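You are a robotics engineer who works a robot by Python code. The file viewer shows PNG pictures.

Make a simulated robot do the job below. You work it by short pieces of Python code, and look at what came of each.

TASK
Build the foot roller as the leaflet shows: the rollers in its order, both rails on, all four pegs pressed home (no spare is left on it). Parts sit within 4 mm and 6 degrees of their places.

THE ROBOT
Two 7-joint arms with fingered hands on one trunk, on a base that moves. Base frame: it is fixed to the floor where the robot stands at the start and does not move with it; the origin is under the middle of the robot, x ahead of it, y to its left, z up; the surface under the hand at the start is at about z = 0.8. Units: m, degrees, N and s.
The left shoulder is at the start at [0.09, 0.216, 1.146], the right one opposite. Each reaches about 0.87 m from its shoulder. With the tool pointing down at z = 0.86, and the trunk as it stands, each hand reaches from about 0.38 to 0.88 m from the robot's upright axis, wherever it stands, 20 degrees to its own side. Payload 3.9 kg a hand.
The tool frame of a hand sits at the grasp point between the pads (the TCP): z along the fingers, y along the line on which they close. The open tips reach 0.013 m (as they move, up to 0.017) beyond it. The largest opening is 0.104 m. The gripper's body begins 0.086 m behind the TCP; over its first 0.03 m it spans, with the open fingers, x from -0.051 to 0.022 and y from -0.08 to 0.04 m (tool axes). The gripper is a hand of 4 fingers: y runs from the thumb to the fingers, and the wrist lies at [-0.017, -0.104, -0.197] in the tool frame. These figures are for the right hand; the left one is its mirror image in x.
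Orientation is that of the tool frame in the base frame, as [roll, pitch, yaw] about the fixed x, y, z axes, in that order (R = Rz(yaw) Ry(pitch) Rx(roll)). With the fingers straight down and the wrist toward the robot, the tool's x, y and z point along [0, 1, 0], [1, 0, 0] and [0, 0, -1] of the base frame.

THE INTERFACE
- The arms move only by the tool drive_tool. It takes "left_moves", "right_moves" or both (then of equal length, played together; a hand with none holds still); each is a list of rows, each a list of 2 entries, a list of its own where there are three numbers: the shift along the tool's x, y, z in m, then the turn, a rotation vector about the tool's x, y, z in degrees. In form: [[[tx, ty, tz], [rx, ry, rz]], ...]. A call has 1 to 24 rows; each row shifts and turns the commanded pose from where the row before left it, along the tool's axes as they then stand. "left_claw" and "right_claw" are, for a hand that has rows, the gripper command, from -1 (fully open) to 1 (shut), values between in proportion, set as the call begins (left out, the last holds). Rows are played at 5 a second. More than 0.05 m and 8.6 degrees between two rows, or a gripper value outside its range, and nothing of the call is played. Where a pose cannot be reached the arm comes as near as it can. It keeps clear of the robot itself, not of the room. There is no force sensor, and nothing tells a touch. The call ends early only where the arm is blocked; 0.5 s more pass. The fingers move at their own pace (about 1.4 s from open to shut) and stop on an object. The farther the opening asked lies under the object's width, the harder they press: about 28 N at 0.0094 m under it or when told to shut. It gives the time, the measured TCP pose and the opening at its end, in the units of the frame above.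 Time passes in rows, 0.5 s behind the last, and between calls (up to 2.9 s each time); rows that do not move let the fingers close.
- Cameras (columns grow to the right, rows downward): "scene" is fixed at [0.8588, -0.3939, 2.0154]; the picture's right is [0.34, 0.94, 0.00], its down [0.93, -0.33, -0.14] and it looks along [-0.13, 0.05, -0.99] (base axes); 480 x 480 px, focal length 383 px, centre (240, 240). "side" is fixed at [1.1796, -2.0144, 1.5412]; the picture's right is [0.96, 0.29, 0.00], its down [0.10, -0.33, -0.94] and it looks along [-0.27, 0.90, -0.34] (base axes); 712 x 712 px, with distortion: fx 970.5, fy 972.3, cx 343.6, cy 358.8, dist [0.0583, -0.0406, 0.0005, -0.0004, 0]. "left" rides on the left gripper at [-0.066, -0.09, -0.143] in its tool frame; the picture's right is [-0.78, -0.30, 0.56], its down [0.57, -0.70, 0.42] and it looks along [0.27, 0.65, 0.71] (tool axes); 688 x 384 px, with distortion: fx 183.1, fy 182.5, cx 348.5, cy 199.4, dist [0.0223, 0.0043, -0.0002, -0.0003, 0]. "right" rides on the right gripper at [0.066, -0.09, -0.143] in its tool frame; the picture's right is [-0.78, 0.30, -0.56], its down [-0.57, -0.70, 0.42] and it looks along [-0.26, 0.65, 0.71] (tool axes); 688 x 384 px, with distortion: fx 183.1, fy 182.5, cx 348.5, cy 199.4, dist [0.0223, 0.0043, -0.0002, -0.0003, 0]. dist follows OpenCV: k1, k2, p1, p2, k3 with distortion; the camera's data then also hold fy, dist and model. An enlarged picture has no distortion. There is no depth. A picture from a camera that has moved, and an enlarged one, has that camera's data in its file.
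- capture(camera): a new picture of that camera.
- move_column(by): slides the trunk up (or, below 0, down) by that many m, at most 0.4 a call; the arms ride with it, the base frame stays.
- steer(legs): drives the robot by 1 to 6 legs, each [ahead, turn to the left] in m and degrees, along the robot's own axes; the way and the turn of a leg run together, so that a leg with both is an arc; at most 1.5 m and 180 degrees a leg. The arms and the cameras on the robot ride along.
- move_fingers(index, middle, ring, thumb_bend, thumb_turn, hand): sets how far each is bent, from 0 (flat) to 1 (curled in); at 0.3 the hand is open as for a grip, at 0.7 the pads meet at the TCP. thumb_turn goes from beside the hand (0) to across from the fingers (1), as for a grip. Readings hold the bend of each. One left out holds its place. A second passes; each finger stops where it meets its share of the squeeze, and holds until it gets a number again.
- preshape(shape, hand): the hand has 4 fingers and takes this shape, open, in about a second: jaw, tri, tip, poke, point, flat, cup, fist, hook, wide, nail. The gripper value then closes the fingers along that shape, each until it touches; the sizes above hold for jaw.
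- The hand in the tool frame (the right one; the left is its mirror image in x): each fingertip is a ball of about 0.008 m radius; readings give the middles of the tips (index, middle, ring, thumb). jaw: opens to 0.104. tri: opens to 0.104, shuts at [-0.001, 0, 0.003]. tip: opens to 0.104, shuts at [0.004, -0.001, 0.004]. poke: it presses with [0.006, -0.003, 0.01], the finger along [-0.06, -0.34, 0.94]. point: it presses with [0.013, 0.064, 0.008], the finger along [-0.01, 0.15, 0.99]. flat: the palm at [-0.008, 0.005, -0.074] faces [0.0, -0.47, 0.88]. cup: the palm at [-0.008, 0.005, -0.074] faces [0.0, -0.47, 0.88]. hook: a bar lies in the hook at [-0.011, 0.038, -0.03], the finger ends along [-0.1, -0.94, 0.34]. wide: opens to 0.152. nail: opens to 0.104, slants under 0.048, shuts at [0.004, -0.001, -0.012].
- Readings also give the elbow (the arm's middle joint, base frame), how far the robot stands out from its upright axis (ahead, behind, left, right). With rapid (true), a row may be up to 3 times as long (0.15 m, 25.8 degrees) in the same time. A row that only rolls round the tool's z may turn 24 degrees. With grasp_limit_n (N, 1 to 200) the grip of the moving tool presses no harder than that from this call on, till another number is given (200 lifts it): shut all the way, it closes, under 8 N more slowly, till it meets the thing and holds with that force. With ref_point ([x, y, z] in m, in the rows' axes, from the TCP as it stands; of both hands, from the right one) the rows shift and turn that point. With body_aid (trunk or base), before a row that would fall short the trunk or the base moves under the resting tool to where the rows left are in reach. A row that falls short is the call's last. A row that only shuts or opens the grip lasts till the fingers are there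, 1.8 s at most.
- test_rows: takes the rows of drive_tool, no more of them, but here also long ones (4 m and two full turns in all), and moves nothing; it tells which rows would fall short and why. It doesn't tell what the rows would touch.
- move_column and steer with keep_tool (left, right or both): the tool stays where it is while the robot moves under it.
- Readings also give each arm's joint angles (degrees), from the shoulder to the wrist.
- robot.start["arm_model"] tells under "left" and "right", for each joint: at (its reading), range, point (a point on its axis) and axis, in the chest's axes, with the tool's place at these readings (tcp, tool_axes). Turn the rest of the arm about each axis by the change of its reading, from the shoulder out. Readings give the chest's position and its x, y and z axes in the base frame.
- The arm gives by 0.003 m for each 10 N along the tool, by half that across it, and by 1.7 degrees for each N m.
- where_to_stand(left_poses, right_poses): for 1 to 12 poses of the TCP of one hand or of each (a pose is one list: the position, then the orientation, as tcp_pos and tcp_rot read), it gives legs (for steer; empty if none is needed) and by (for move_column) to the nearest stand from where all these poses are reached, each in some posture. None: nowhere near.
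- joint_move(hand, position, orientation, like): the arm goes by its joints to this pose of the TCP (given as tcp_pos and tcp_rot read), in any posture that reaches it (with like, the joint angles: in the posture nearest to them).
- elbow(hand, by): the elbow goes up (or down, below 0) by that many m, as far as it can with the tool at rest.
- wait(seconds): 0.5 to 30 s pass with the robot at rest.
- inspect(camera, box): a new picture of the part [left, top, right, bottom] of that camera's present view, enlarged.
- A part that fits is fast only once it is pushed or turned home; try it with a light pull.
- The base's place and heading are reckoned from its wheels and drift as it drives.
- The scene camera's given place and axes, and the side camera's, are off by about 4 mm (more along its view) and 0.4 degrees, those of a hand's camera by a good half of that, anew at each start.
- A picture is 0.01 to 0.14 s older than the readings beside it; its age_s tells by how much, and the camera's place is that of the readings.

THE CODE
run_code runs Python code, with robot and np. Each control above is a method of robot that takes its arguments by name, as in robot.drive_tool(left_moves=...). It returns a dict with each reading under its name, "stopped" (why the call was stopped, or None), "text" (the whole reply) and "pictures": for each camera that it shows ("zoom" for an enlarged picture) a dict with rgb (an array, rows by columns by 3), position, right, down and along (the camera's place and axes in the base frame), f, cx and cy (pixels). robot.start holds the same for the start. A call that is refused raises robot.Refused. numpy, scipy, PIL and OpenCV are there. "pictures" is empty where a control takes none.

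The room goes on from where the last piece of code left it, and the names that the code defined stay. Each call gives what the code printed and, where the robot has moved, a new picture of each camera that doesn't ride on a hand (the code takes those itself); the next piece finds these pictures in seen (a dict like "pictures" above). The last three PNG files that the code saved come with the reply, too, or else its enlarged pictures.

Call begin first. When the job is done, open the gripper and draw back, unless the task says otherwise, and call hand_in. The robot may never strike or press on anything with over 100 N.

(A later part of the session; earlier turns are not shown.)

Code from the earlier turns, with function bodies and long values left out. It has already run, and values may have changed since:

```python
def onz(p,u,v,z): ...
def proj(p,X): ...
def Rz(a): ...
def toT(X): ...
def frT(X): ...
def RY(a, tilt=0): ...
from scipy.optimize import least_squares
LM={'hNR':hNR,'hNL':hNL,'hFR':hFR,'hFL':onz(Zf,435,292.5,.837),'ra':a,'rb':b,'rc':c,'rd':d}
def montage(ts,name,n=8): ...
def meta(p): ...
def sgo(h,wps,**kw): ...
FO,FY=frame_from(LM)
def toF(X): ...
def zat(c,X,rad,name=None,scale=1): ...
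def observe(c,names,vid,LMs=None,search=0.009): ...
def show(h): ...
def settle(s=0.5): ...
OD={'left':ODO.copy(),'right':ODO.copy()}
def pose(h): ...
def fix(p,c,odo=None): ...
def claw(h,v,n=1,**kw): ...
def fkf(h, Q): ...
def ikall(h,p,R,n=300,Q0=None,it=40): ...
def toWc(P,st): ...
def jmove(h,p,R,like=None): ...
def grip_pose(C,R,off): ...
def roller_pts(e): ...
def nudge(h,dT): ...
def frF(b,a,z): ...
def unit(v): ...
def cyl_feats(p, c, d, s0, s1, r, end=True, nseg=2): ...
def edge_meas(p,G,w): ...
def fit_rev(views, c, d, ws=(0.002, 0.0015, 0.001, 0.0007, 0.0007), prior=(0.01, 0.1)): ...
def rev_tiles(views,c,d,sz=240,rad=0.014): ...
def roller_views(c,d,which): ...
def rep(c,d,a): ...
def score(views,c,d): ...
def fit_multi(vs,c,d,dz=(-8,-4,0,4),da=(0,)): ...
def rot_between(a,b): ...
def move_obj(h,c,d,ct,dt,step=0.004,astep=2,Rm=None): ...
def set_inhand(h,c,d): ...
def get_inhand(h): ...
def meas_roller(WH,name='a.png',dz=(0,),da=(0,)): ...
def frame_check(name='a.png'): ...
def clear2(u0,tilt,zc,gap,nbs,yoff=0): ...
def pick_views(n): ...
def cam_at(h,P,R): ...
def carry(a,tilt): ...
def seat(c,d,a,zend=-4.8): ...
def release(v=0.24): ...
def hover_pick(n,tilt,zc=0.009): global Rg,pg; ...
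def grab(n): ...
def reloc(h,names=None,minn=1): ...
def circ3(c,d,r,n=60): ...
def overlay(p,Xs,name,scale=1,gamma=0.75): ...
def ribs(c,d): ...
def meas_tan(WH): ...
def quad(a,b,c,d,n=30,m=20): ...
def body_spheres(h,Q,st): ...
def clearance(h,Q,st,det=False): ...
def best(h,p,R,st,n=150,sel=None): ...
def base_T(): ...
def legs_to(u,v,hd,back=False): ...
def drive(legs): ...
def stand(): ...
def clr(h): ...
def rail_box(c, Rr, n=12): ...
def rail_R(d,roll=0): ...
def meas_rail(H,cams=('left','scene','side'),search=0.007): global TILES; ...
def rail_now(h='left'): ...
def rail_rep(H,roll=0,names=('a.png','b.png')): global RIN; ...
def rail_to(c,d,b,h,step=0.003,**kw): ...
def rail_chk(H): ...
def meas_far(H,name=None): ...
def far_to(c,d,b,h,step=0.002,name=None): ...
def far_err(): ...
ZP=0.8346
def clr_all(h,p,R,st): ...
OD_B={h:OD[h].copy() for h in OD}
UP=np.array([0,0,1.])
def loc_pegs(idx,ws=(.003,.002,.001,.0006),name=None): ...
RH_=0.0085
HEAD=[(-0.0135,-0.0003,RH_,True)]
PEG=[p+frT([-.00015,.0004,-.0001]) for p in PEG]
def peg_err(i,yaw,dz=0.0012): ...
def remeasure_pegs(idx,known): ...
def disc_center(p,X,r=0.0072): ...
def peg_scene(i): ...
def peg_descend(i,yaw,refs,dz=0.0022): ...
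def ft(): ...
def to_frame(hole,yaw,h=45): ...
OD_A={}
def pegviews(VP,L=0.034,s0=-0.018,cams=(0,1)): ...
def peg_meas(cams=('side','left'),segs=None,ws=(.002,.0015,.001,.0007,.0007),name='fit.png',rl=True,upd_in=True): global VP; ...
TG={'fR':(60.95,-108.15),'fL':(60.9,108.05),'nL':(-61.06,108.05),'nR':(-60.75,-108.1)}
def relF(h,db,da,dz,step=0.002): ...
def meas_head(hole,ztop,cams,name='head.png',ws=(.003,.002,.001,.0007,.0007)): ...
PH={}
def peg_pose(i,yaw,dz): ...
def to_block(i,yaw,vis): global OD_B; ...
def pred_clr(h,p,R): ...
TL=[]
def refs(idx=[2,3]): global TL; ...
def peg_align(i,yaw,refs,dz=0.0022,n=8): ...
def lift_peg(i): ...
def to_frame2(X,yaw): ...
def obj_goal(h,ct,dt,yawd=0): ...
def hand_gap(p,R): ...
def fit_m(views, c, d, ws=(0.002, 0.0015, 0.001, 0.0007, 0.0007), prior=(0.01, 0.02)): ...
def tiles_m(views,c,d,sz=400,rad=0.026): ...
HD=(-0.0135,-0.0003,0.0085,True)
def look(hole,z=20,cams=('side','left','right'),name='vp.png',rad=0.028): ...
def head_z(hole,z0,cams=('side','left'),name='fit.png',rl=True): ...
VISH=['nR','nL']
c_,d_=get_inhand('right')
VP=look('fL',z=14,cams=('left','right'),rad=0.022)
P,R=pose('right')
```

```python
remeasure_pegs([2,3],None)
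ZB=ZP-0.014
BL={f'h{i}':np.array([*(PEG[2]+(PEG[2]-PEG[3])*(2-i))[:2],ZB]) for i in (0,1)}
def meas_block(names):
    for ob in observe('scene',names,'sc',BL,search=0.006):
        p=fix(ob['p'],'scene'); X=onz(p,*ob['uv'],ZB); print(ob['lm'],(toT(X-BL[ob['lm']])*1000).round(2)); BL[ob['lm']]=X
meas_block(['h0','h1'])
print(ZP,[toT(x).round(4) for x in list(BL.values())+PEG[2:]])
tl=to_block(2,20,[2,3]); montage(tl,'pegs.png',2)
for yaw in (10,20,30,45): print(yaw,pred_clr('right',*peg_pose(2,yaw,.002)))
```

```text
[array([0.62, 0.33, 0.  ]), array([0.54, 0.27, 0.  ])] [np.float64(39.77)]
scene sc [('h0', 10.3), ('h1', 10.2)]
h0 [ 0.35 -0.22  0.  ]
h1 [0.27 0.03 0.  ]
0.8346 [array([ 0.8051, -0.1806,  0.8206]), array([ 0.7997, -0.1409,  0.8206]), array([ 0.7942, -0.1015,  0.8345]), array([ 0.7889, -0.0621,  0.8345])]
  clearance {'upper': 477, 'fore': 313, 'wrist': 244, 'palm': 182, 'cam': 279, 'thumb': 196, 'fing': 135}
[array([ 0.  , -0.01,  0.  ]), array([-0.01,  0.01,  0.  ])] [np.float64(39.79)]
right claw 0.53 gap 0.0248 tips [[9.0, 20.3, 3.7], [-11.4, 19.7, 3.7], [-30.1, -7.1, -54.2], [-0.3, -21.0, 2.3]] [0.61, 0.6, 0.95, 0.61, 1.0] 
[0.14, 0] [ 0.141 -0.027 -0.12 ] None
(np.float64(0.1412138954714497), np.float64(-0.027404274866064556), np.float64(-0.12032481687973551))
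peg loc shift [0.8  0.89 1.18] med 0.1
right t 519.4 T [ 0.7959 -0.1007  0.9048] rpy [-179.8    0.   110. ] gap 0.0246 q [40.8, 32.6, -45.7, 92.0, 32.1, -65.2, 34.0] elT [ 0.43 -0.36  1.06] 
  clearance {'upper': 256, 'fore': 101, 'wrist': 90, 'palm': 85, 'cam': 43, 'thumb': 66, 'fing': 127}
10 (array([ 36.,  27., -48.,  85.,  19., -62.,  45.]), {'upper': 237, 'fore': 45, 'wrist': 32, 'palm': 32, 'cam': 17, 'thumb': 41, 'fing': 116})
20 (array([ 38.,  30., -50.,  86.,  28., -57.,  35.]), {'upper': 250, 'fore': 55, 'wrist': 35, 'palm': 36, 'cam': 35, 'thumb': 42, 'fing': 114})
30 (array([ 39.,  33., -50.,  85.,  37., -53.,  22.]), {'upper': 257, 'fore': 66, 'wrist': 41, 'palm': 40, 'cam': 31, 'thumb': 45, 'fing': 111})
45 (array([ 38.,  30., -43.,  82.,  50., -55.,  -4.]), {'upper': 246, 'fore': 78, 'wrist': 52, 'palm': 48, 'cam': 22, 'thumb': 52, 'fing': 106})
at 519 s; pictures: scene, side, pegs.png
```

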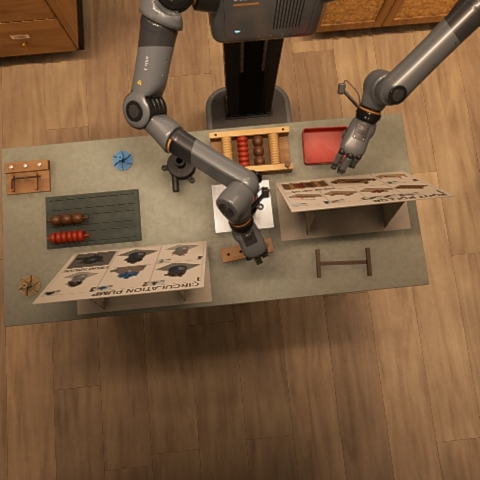

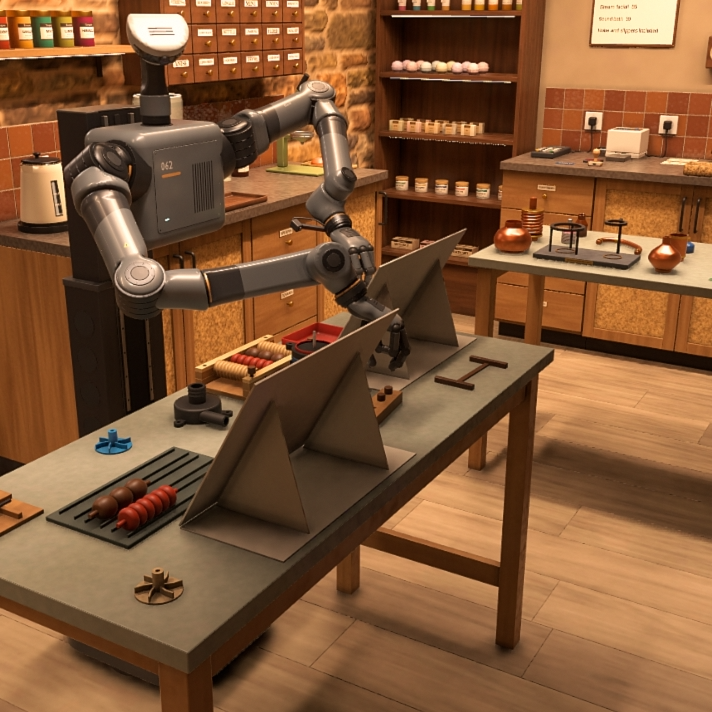

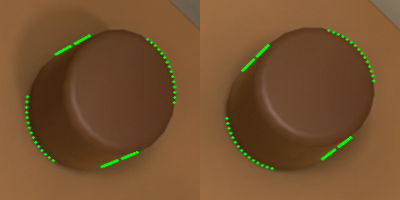

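```python
def loc_pegs2(i,others,ws=(.003,.002,.001,.0006)):
    h='right'; pics=[(k,zat(h,PEG[k]-[0,0,.005],0.022)) for k in [i]+others]; pics=[(k,p) for k,p in pics if p is not None]
    BOT=(-0.001,-0.0135,RH_,True)
    SGf=lambda k:[(HEAD[0],[0,1,4,5,6]),(BOT,[4,5,6])] if k==i else [(HEAD[0],range(7)),(BOT,range(7))]
    G=lambda p,k,t:sum([[g for j,g in enumerate(cyl_feats(p,PEG[k]-t,UP,*s)) if j in m] for s,m in SGf(k)],[]); t=np.zeros(3)
    for w in ws:
        M=[edge_meas(p,G(p,k,t),w) for k,p in pics]
        def res(x):
            r=[]
            for (k,p),m in zip(pics,M):
                for g,mi in zip(G(p,k,x/1000),m):
                    if mi is not None: r.append((proj(p,g[0]).mean(0)-mi[0])@mi[1]/mi[2])
            return np.array(r+list(x*np.array([.05,.05,.25])))
        s=least_squares(res,t*1000,loss='cauchy',f_scale=0.3); t=s.x/1000
    print('peg loc shift',toT(t*1000).round(2),'med',np.median(np.abs(s.fun[:-3])).round(2))
    tl=sum([tiles_m([(p,SGf(k))],PEG[k]-t,UP,300) for k,p in pics],[]); OD[h][:3]+=t
    return tl
def refs():
    global TL
    TL=loc_pegs2(2,[3])
sgo('right',[peg_pose(2,24,.035)],step=0.01,quiet=True); settle(); refs(); tl=TL
sgo('right',[peg_pose(2,24,.012)],step=0.005,quiet=True); settle(); refs(); tl+=TL
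sgo('right',[peg_pose(2,24,.003)],step=0.0025,quiet=True); settle(); refs()
ok=peg_align(2,24,refs); print(ok); clr('right')
montage(tl+TL,'pegs.png',6)
p=zat('right',PEG[2]-[0,0,.005],0.04,'grip.png'); ft()
```

```text
peg loc shift [-0.99 -0.13 -1.4 ] med 0.07
peg loc shift [ 0.05 -0.66 -1.33] med 0.06
peg loc shift [1.87 0.25 1.09] med 0.07
peg err (T, mm) [1.59 0.12 3.62]
peg loc shift [-0.84 -0.27 -0.36] med 0.05
peg err (T, mm) [-0.75 -1.57  0.85]
peg loc shift [ 0.03 -0.28  0.11] med 0.07
peg err (T, mm) [-0.17  0.05  0.17]
True
  clearance {'upper': 253, 'fore': 61, 'wrist': 40, 'palm': 40, 'cam': 41, 'thumb': 45, 'fing': 115}
tips [[9.0, 20.3, 3.7], [-11.4, 19.7, 3.7], [-0.3, -21.0, 2.3]] 0.0246
at 527 s; pictures: scene, side, pegs.png, grip.png
```

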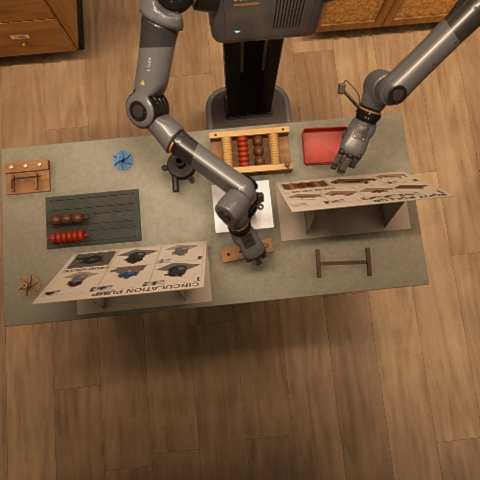

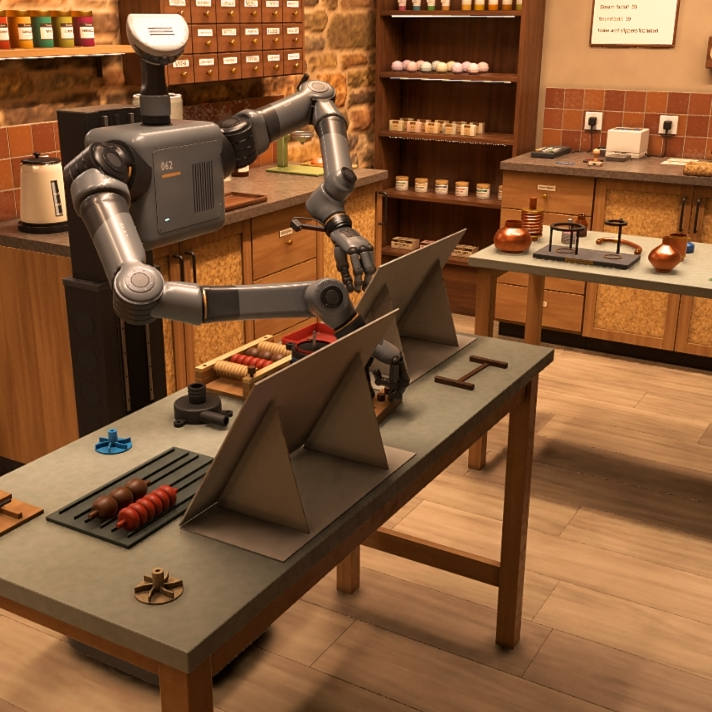

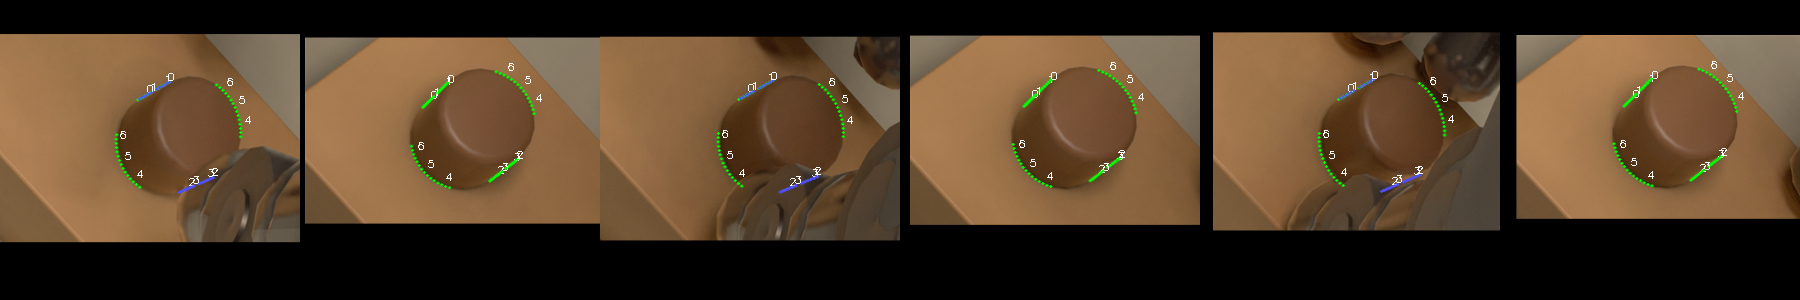

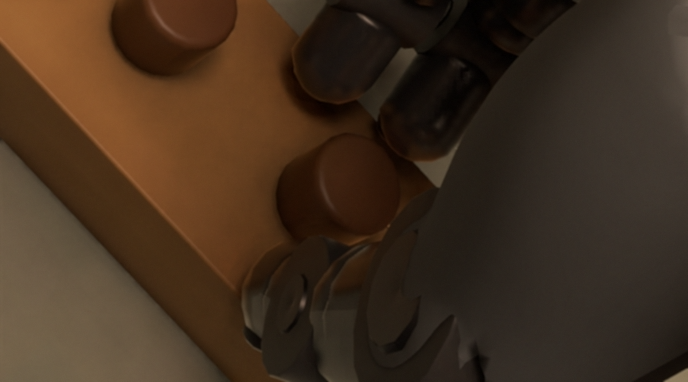

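```python
claw('right',1,grasp_limit_n=8); settle(); ft()
lift_peg(2)
```

```text
right claw 1 gap 0.0082 tips [[8.4, 10.7, 3.6], [-10.9, 11.3, 5.0], [-30.1, -7.1, -54.2], [-0.7, -15.9, 3.5]] [0.67, 0.67, 0.95, 0.66, 1.0] 
tips [[7.8, 12.1, 4.1], [-10.3, 11.0, 3.7], [0.5, -14.5, 2.7]] 0.0088
tips [[7.8, 12.1, 4.1], [-10.3, 11.0, 3.7], [0.0, -13.1, 2.5]] 0.0073
tips [[7.8, 12.1, 4.1], [-10.3, 11.0, 3.7], [0.0, -13.1, 2.5]] 0.0073
tips [[7.8, 12.1, 4.1], [-10.3, 11.0, 3.7], [0.0, -14.0, 2.5]] 0.0074
at 534 s; pictures: scene, side, lift.png
```

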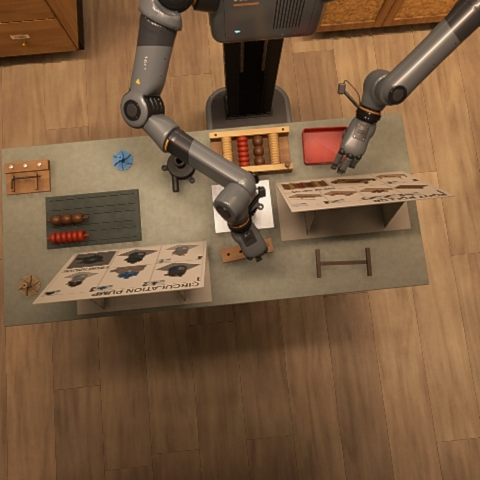

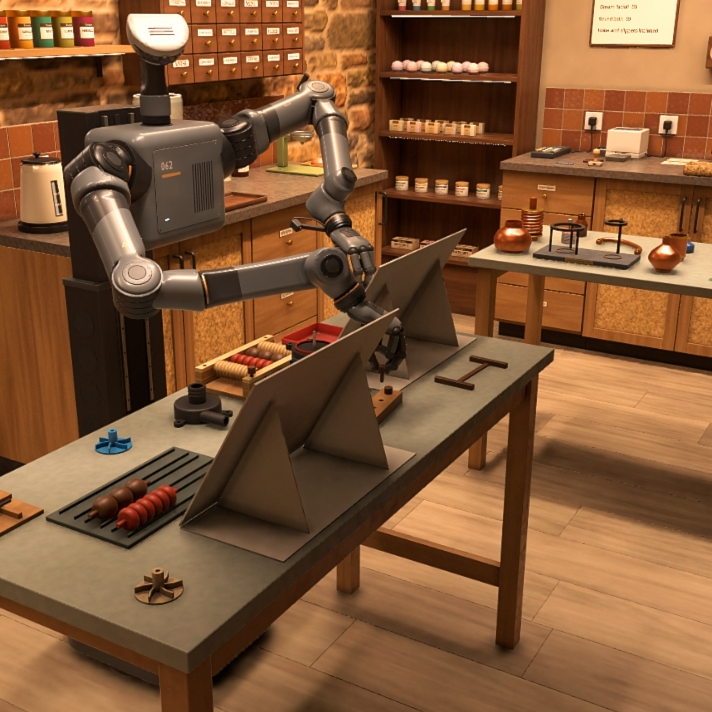

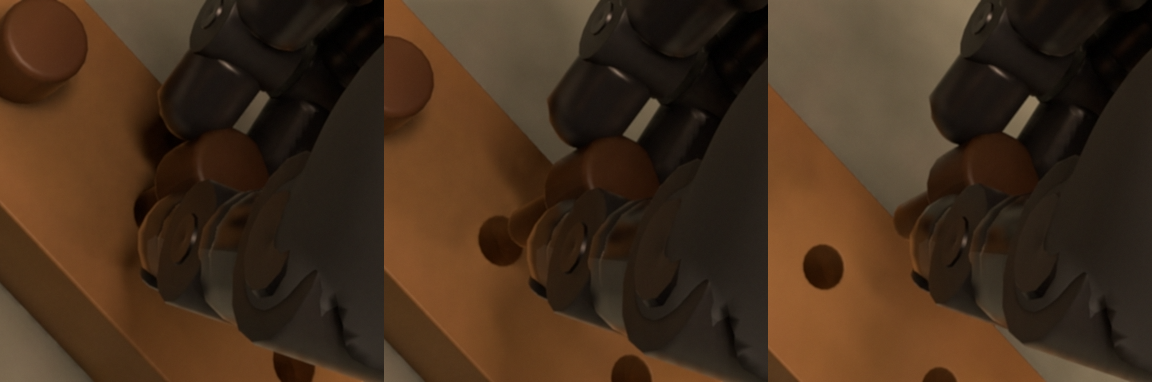

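```python
LM['PfR']=frF(60.8,-108.2,28.8); LM['PfL']=frF(61.2,107.9,28.7)
VISP=['PfR','PfL']
def obs_heads(cam,names,ws=(.003,.002,.001,.0006)):
    out=[]
    for n in names:
        X=LM[n]; p=zat(cam,X-[0,0,.005],0.025)
        if p is None: continue
        v=unit(X-p['position']); e1=unit(np.cross(v,UP)); e2=np.cross(v,e1); x=np.zeros(2)
        G=lambda x:cyl_feats(p,X+(e1*x[0]+e2*x[1])/1000,UP,*HD)
        for w in ws:
            M=edge_meas(p,G(x),w)
            def res(x): return np.array([(proj(p,g[0]).mean(0)-mi[0])@mi[1]/mi[2] for g,mi in zip(G(x),M) if mi is not None]+list(x*.01))
            s=least_squares(res,x,loss='cauchy',f_scale=.3); x=s.x
        r=s.fun[:-2]
        if len(r)<7 or np.sort(np.abs(r))[-2]>0.25: continue
        Xm=X+(e1*x[0]+e2*x[1])/1000
        raw=dict(meta(p)); 
        out.append(dict(cam=cam,lm=n,pf=p,uv=proj(p,Xm)[0],od=OD[cam].copy() if cam in OD else None,x=x))
    return out
def loc_all(h,sig=(1.5,1.5,1.5,0.2),search=0.007,ws=(.003,.002,.001,.0006)):
    oh=observe(h,VISH,h[0],search=search) if VISH else []; op=obs_heads(h,VISP,ws)
    o0=OD[h].copy(); obs=[(fix(o['p'],h),LM[o['lm']],o['uv']) for o in oh]+[(o['pf'],LM[o['lm']],o['uv']) for o in op]
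    if not obs: print(h,'nothing seen'); return 0
    c=np.mean([o[1] for o in obs],0)
    def res(x):
        R=Rz(x[3]); r=[]
        for p,X,uv in obs:
            Xq=R.T@(X-c-x[:3]/1000)+c; r+=list((proj(p,Xq)[0]-uv)/p['f']*np.linalg.norm(X-p['position'])*1000)
        return np.array(r+list(0.2*x/np.array(sig)))
    s=least_squares(res,np.zeros(4),loss='soft_l1',f_scale=.3); x=s.x
    OD[h]=np.array([*(Rz(x[3])@(o0[:3]-c)+c+x[:3]/1000),o0[3]+x[3]])
    print(h,[o['lm'] for o in oh+op],'shift',toT(x[:3]).round(2),'yaw',x[3].round(2),'res',s.fun[:-4].round(2)); return len(obs)
def to_frame2(X,yaw):
    P,R=pose('right'); sgo('right',[(np.array([*P[:2],1.02]),None,0.02),(frT([.70,-.20,1.03]),RY(30),0.02)],quiet=True); clr('right')
    OD_A['right']=OD['right'].copy()
    drive([[-0.14,0]]); OD['right']=OD_B['right'].copy(); OD['left']=OD_B['left'].copy(); print(base_T())
    sgo('right',[(X+[0,0,.06],RY(yaw),0.02),(X,RY(yaw),0.02)],quiet=True); settle(); ft()
    for h in ('right','left'): loc_all(h,sig=(5,5,2,.5),search=0.012,ws=(.005,.003,.002,.001,.0006))
    show('right'); clr('right')
to_frame2(frF(0,-20,85),60)
P,R=pose('right'); set_inhand('right',P+R@np.array([.0004,.0008,.001]),UP)
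c,d=peg_meas(ws=(.004,.003,.002,.001,.0007,.0007),rl=False)
for y in (-15,0,15,30):
    g=obj_goal('right',frF(*TG['nL'],29),UP,y); pc=pred_clr('right',*g); print(y,pc,pc and hand_gap(*g))
    g=obj_goal('right',frF(*TG['nL'],85),UP,y); print('   ',pred_clr('right',*g) and hand_gap(*g))
```

```text
clearance {'upper': 385, 'fore': 267, 'wrist': 208, 'palm': 166, 'cam': 218, 'thumb': 159, 'fing': 139}
[-0.14, 0] [ 0.002 -0.026  0.08 ] None
(np.float64(0.0024762173111037788), np.float64(-0.02598066723884804), np.float64(0.07967518312026556))
tips [[8.3, 11.1, 4.9], [-11.2, 9.9, 4.1], [0.0, -14.0, 2.5]] 0.0078
right r [('nR', 9.2), ('nL', 9.2)]
right ['nR', 'nL', 'PfR', 'PfL'] shift [-1.96 -0.38 -0.95] yaw 0.04 res [-0.06 -0.12 -0.07  0.02  0.2   0.05 -0.05  0.08]
left l [('nR', 9.1), ('nL', 9.2)]
left ['nR', 'nL', 'PfL'] shift [-3.16 -0.18  0.37] yaw -0.1 res [ 0.02  0.02  0.01 -0.06 -0.04  0.04]
right t 541.9 T [ 0.4805 -0.1008  0.9261] rpy [179.6   0.1 149.7] gap 0.0078 q [24.2, 49.8, -38.7, 126.5, 55.0, -65.7, 1.0] elT [ 0.21 -0.45  1.06] 
  clearance {'upper': 461, 'fore': 217, 'wrist': 153, 'palm': 109, 'cam': 236, 'thumb': 129, 'fing': 88}
top [  1.07 -20.18  81.65] tip [  0.63 -20.88  47.66] tilt [0.73 1.18] err 0.049
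-15 (array([ 24.,  31., -62., 123.,  15., -69.,  34.]), {'upper': 397, 'fore': 236, 'wrist': 197, 'palm': 180, 'cam': 298, 'thumb': 212, 'fing': 155}) (81, 'palm', 'fing')
    (64, 'fing', 'fing')
0 (array([ 23.,  31., -57., 122.,  28., -66.,  14.]), {'upper': 400, 'fore': 212, 'wrist': 181, 'palm': 174, 'cam': 280, 'thumb': 201, 'fing': 160}) (77, 'palm', 'fing')
    (65, 'fing', 'fing')
15 (array([ 27.,  34., -55., 121.,  44., -64.,  -3.]), {'upper': 391, 'fore': 189, 'wrist': 166, 'palm': 165, 'cam': 257, 'thumb': 189, 'fing': 166}) (83, 'palm', 'fing')
    (66, 'fing', 'fing')
30 (array([ 29.,  31., -51., 116.,  58., -69., -23.]), {'upper': 377, 'fore': 167, 'wrist': 154, 'palm': 156, 'cam': 232, 'thumb': 178, 'fing': 174}) (74, 'palm', 'fing')
    (72, 'fing', 'fing')
at 542 s; pictures: scene, side, fit.png
```

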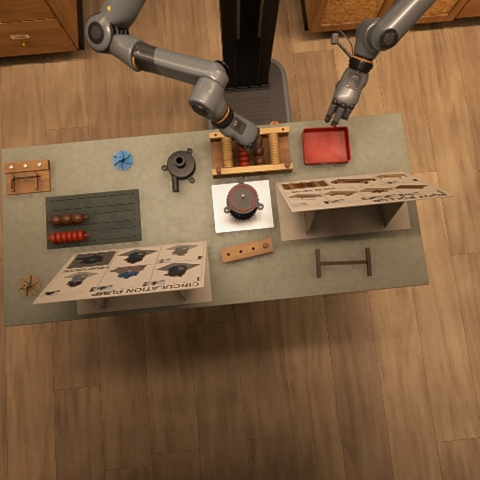

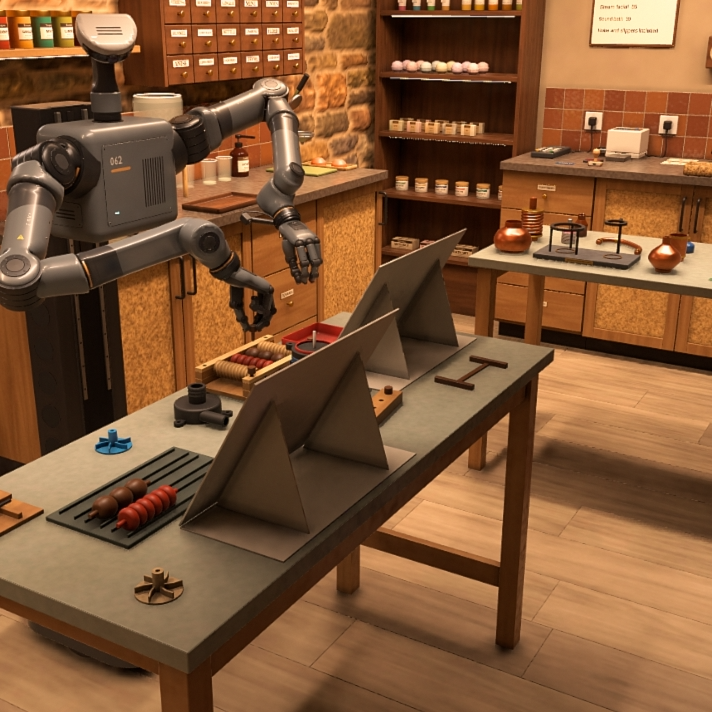

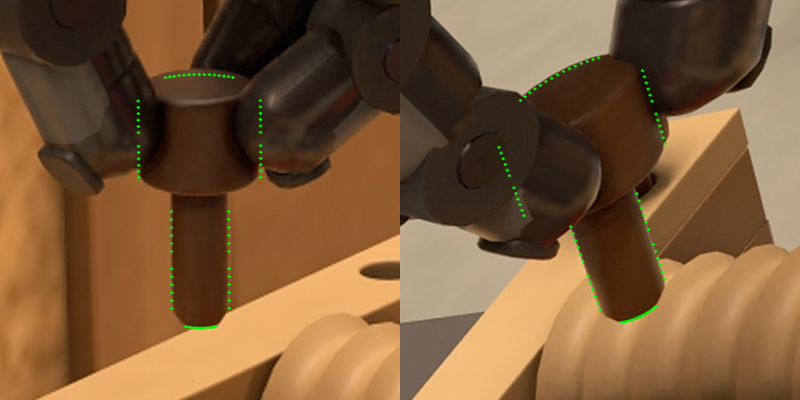

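```python
for PL in (0.034,0.035):
    SH=(-0.017,-PL+0.003,0.004,False); TIP=(-PL+0.002,-PL,0.003,True)
    V=[(VP[0],[(SH,[0,1,2,3]),(TIP,[4,5,6]),(HD,[4,5,6])]),(VP[1],[((-0.020,-PL+.003,.004,False),[0,1,2,3]),(TIP,[4,5,6]),(HD,[4,5])])]
    c,d=fit_m(V,c,d,ws=(.0015,.001,.0007,.0005),prior=(.01,.1))
montage(tiles_m(V,c,d,500),'fit0.png',2)
set_inhand('right',c,d)
sgo('right',[(*obj_goal('right',frF(*TG['nL'],85),UP,-10),0.015)],quiet=True)
sgo('right',[(*obj_goal('right',frF(*TG['nL'],55),UP),0.008)],quiet=True); settle()
loc_all('left'); loc_all('right'); ft()
def peg_meas2(cams=('side','left'),name='fit.png',s0={'left':-0.020},ws=(.003,.002,.001,.0007,.0005),prior=(.01,.05),zr=8,hd={'side':[4,5,6],'left':[4,5],'right':[4,5,6]}):
    global VP
    c,d=get_inhand('right'); zt=toF(c)[2]*1000
    VP=[zat(k,c-d*.018,0.032) for k in cams]; V=[]
    for p,k in zip(VP,cams):
        sg=[(HD,hd[k])]; smax=min(PL-0.003,(zt-zr-1.5)/1000); sa=s0.get(k,-0.017)
        if k!='right' and smax>-sa+0.002: sg.append(((sa,-smax,.004,False),[0,1,2,3]))
        if k!='right' and zt-PL*1000>zr+1: sg.append((TIP,[4,5,6]))
        V.append((p,sg))
    c,d=fit_m(V,c,d,ws=ws,prior=prior); montage(tiles_m(V,c,d,500),name,len(V)); return c,d
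c,d=peg_meas2()
```

```text
top [  1.08 -22.14  81.48] tip [  0.58 -20.04  47.55] tilt [ 0.85 -3.54] res [ 0.22 -0.1   0.07  0.33 -0.04 -0.02 -0.09 -0.6   0.25 -0.62 -0.07  0.2   0.29  0.12 -0.13 -0.07 -0.01 -0.06 -0.24]
top [  0.15 -19.32  82.33] tip [  0.58 -20.68  47.36] tilt [-0.7   2.22] res [ 0.06  0.02  0.18  0.26  0.04  0.02 -0.03  0.04 -0.09  0.08 -0.    0.09  0.2   0.22  0.01  0.02  0.01  0.05  0.  ]
left l [('nR', 9.2), ('nL', 9.4)]
left ['nR', 'nL', 'PfR', 'PfL'] shift [ 0.09  0.08 -0.22] yaw 0.01 res [ 0.11 -0.09 -0.04 -0.14 -0.04  0.59 -0.07 -0.06]
right r [('nL', 9.3)]
right ['nL'] shift [0.42 0.44 0.32] yaw -0.0 res [ 0.01 -0.01]
tips [[8.3, 11.1, 4.9], [-11.2, 9.9, 4.1], [0.0, -14.0, 2.5]] 0.0078
top [-61.94 107.34  54.95] tip [-61.78 108.05  19.96] tilt [-0.25 -1.16] res [ 0.05  0.07  0.14  0.07  0.    0.19  0.31  0.13  0.05  0.06  0.05 -0.06 -0.02  0.09  0.29  0.14 -0.03  0.02  0.04]
at 546 s; pictures: scene, side, fit0.png, fit.png
```

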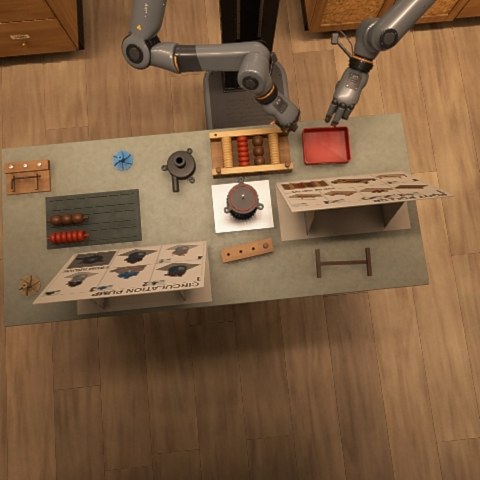

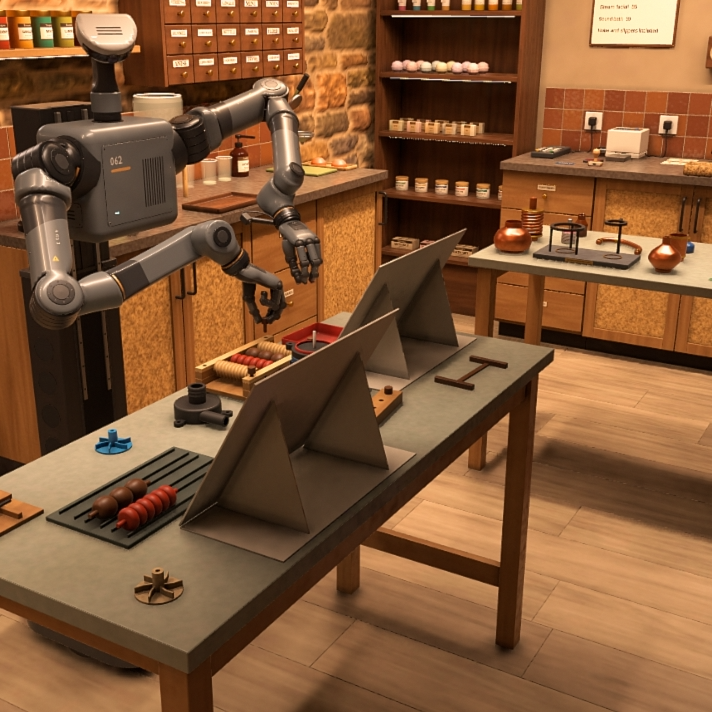

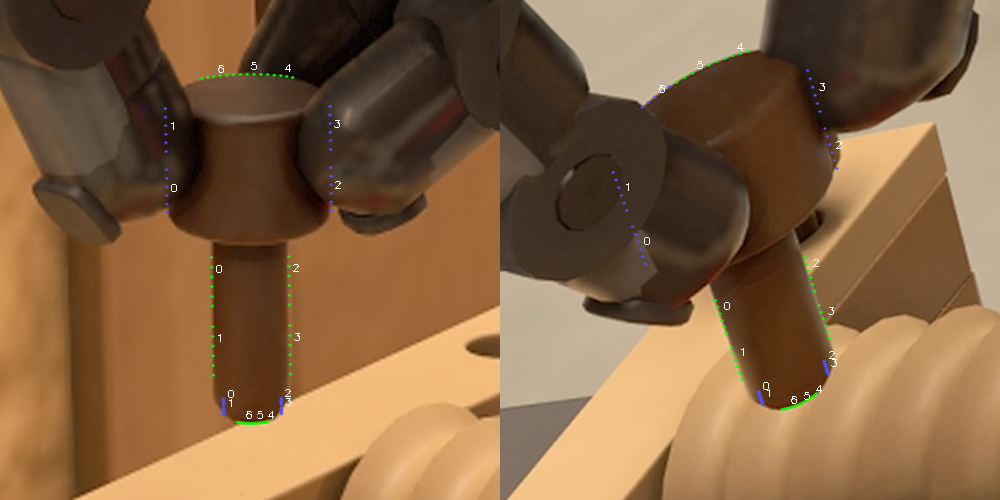

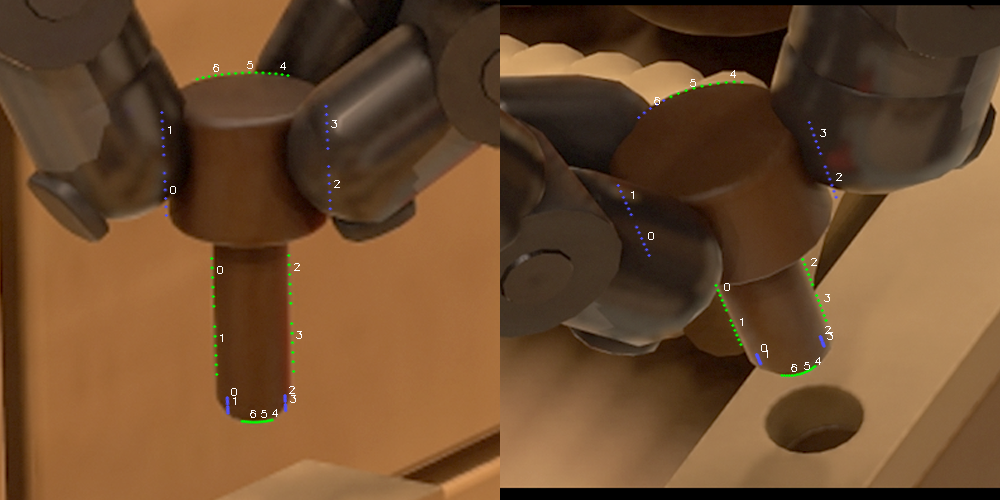

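```python
set_inhand('right',c,d)
move_obj('right',c,d,frF(*TG['nL'],11+35),UP,step=0.002,astep=1)
loc_all('left'); c,d=peg_meas2()
```

```text
left l [('nR', 9.2)]
left ['nR', 'PfL'] shift [-0.09 -0.01  0.15] yaw -0.01 res [ 0. -0. -0. -0.]
top [-58.26 107.8   44.69] tip [-64.43 110.31  10.32] tilt [10.09 -4.11] res [-0.15 -0.17 -0.15 -0.14  0.4   0.35 -0.12 -0.24 -0.21 -0.15 -0.33 -0.24  0.33 -0.01  0.02  0.29 -0.06 -0.1  -0.2 ]
at 548 s; pictures: scene, side, fit.png
```

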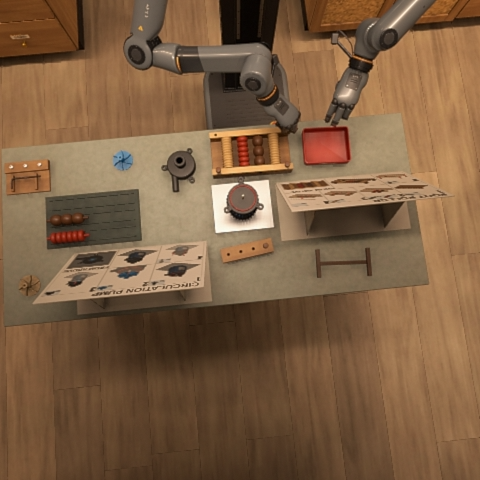

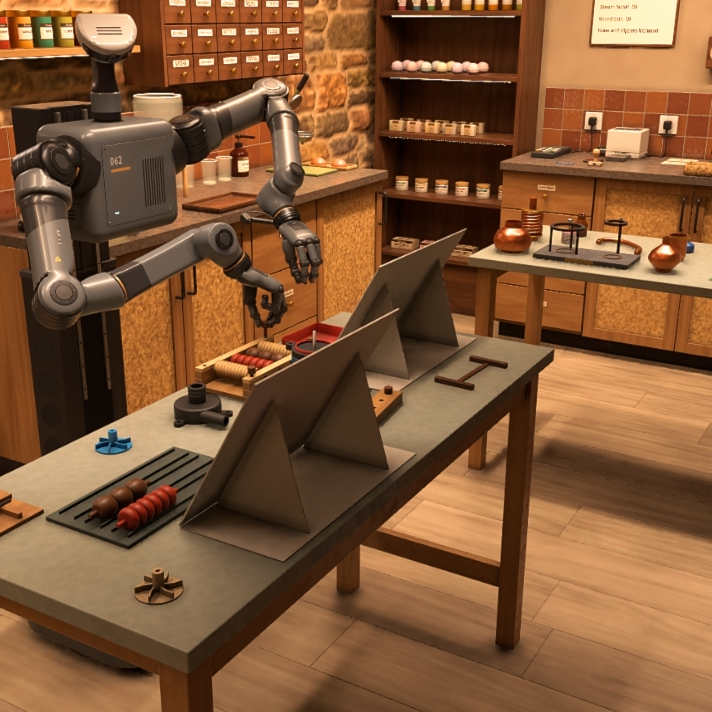

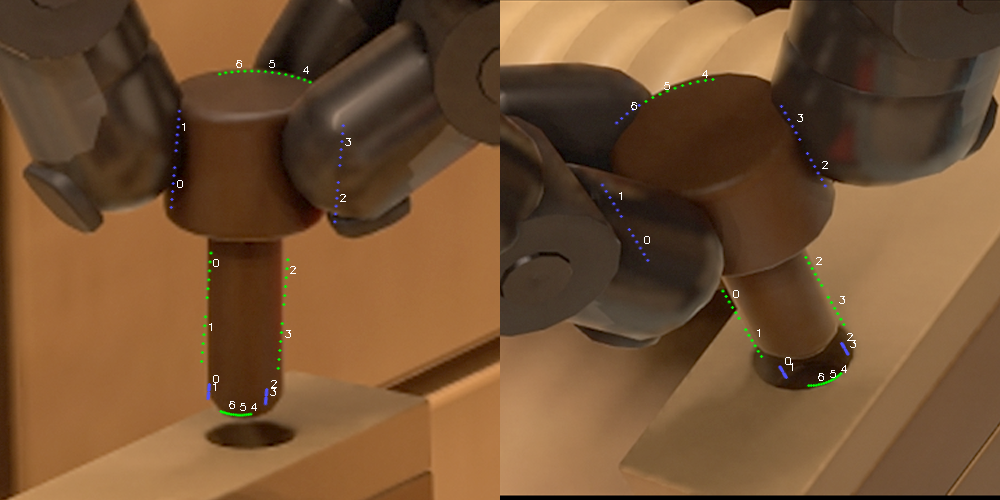

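```python
c0,d0=get_inhand('right')
V=[(VP[0],[(HD,[4,5,6]),((-0.017,-.031,.004,False),[0,1,2,3]),(TIP,[4,5,6])]),(VP[1],[(HD,[4,5]),((-0.021,-.030,.004,False),[0,1,2,3])])]
c,d=fit_m(V,c0,d0,ws=(.002,.001,.0007,.0005),prior=(.01,.02)); montage(tiles_m(V,c,d,500),'fit.png',2)
```

```text
top [-61.06 108.07  45.78] tip [-61.2  107.94  10.78] tilt [0.24 0.22] res [ 0.12  0.07  0.13  0.06 -0.07  0.18  0.3   0.13  0.1   0.04 -0.   -0.05 -0.02 -0.01  0.13  0.24]
at 548 s; pictures: fit.png
```

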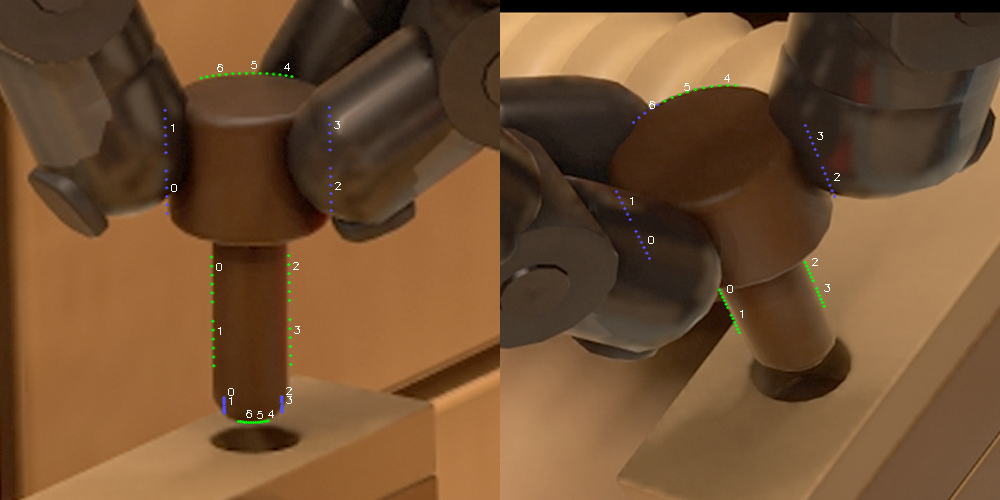

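```python
set_inhand('right',c,d)
relF('right',0.1,0.1,-11,step=0.0015); ft()
loc_all('left'); c,d=peg_meas2(ws=(.002,.001,.0007,.0005),prior=(.01,.01)); VP=look('nL',z=16,cams=('side','left'),rad=0.025)
```

```text
tips [[8.3, 11.1, 4.9], [-11.2, 9.9, 4.1], [0.0, -14.0, 2.5]] 0.0078
left l [('nR', 9.2)]
left ['nR', 'PfR', 'PfL'] shift [-1.11  2.16  0.73] yaw 0.68 res [ 0.31 -0.04 -0.59  2.72 -0.02 -2.02]
top [-61.47 109.81  35.96] tip [-61.64 109.72   0.96] tilt [0.29 0.16] res [-0.02  0.03  0.03  0.11  0.01  0.18  0.25 -0.21  0.11 -0.12 -0.33 -0.07 -0.03]
at 550 s; pictures: scene, side, fit.png, vp.png
```

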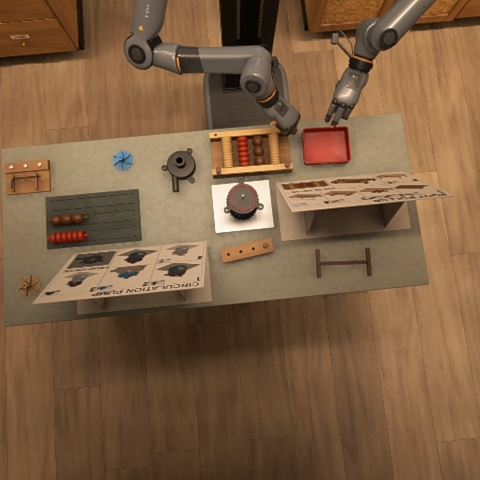

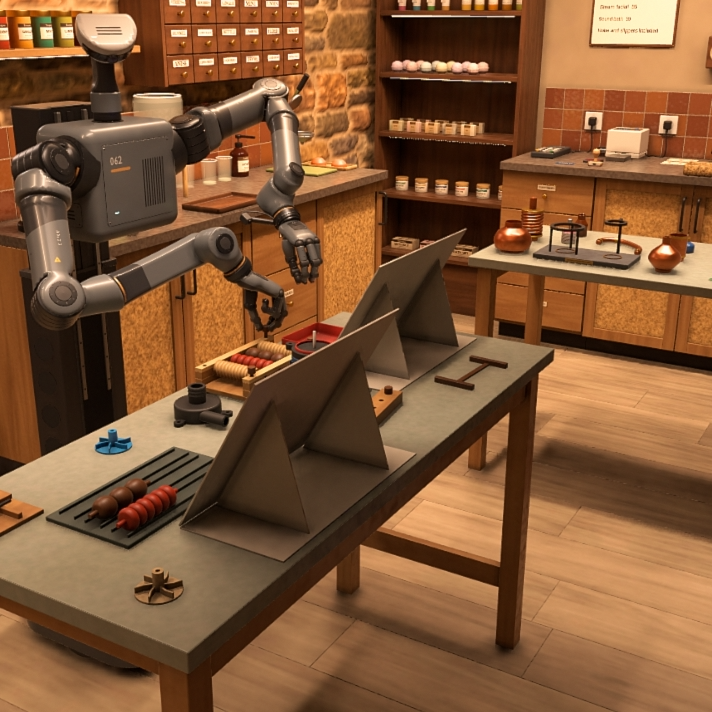

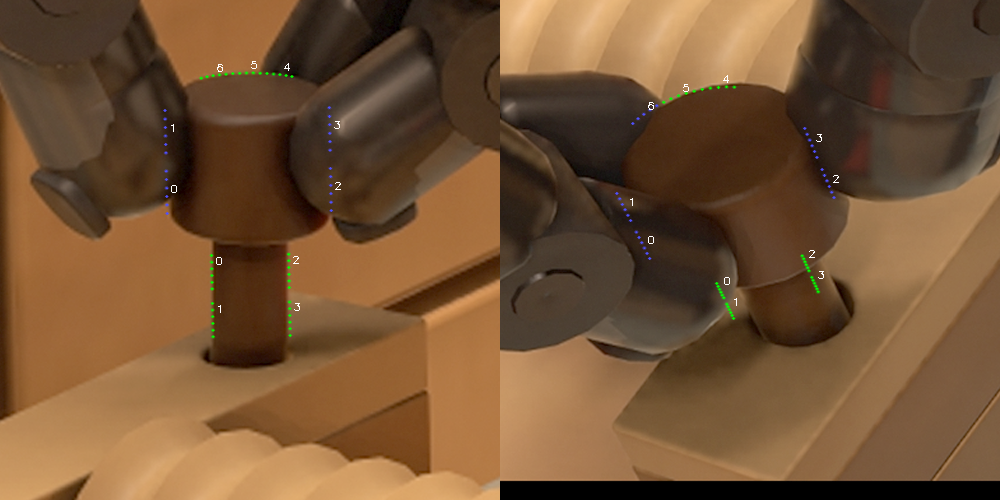

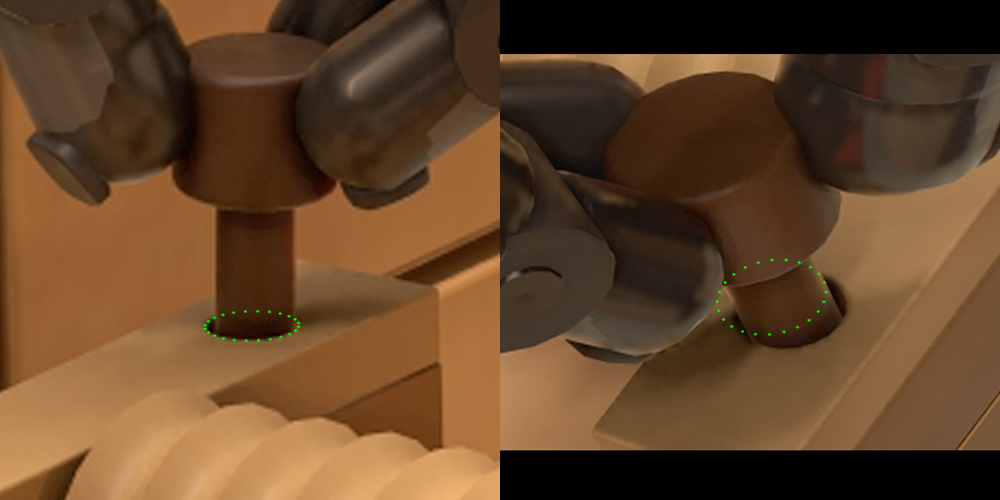

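```python
def unyaw(h,dy):
    c=FO; o=OD[h]; OD[h]=np.array([*(Rz(-dy)@(o[:3]-c)+c),o[3]-dy])
unyaw('left',0.68); VISP=['PfL']; VISH=['nR']; loc_all('left',sig=(3,3,3,.05)); loc_all('left')
relF('right',-0.2,0,-5,step=0.001); ft()
z=head_z('nL',31,name='f1.png',rl=False)
```

```text
left l [('nR', 9.3)]
left ['nR', 'PfL'] shift [ 1.56 -1.88 -0.76] yaw 0.0 res [-0.01  0.    0.01 -0.01]
left l [('nR', 9.2)]
left ['nR', 'PfL'] shift [ 0.03 -0.03 -0.02] yaw -0.01 res [ 0.    0.   -0.   -0.01]
tips [[8.3, 11.1, 4.9], [-10.8, 9.4, 3.0], [-0.6, -14.0, 3.2]] 0.0089
top [-60.65 108.18  32.1 ] tip [-60.55 108.27  -2.9 ] tilt [-0.17 -0.16] res [-0.03 -0.01  0.03  0.13  0.04  0.05  0.09  0.25 -0.01 -0.21 -0.12  0.7  -0.21  0.09]
at 552 s; pictures: scene, side, f1.png
```

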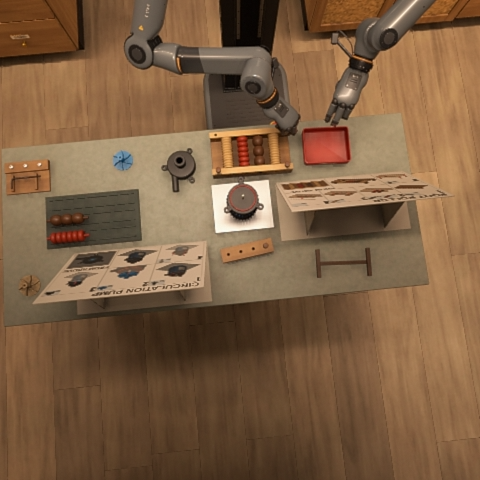

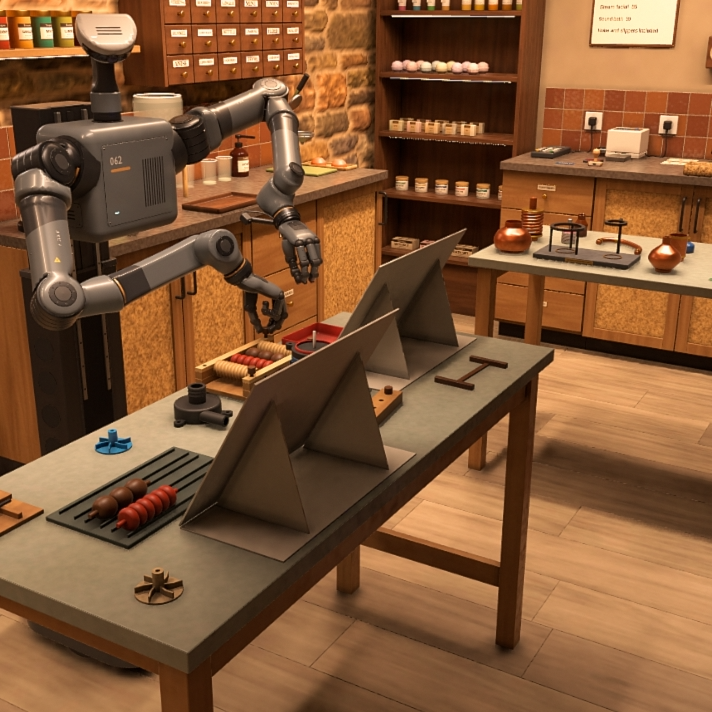

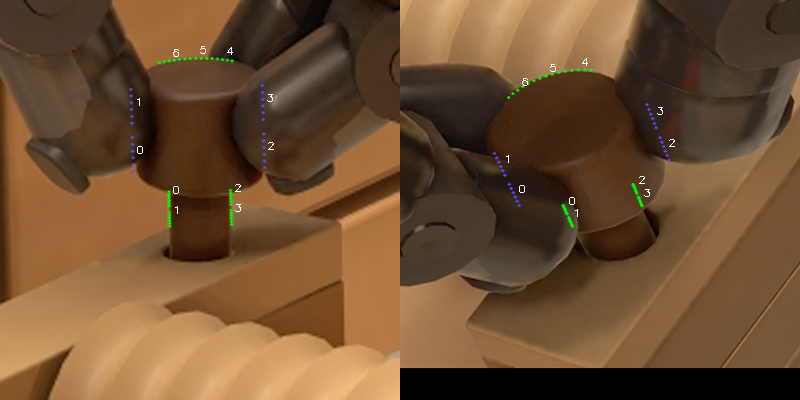

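```python
relF('right',-0.3,-0.1,-4,step=0.001); ft()
z=head_z('nL',29,name='f1.png',rl=False)
claw('right',0.5); settle()
P,R=pose('right')
sgo('right',[(P+[0,0,.03],None,0.008),(P+[0,0,.05],None,0.02),(frF(0,-20,130),RY(50),0.02)],quiet=True); settle()
VISP=['PfL','PfR']; loc_all('left'); loc_all('right')
PH['nL']=meas_head('nL',28.8,('side','left','right'))
o=observe('side',['nR'],'s')+observe('scene',['nR'],'s')
for ob in o:
    p=fix(ob['p'],ob['cam']); X=LM[ob['lm']]; print(ob['lm'],((proj(p,X)[0]-ob['uv'])/p['f']*np.linalg.norm(X-p['position'])*1000).round(2))
```

```text
tips [[7.9, 11.3, 2.9], [-10.8, 9.4, 3.0], [-0.4, -14.0, 3.1]] 0.0077
top [-61.59 109.08  29.33] tip [-61.48 109.16  -5.67] tilt [-0.17 -0.13] res [-0.02 -0.05  0.04  0.19  0.21  0.02  0.06  0.11  0.01 -0.07  0.16  0.03 -0.15  0.06]
right claw 0.5 gap 0.028 tips [[8.3, 20.4, 4.0], [-11.0, 20.9, 3.1], [-29.8, -6.4, -54.5], [-0.1, -22.3, 1.8]] [0.61, 0.6, 0.96, 0.59, 1.0] 
left l [('nR', 9.2)]
left ['nR', 'PfL', 'PfR'] shift [ 0.12 -0.75  1.1 ] yaw -0.07 res [-0.09  0.03  0.03  0.2   0.09 -0.24]
right r [('nR', 9.3)]
right ['nR', 'PfL', 'PfR'] shift [0.34 0.1  0.03] yaw -0.1 res [-0.07 -0.07 -0.05  0.06  0.14  0.03]
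nL head top [-60.54 107.83  29.31] tilt [ 0.53 -1.15] err 0.105
side s [('nR', 9.1)]
scene s [('nR', 9.3)]
nR [-0.01  0.03]
nR [0.   0.03]
at 560 s; pictures: scene, side, f1.png, head.png
```

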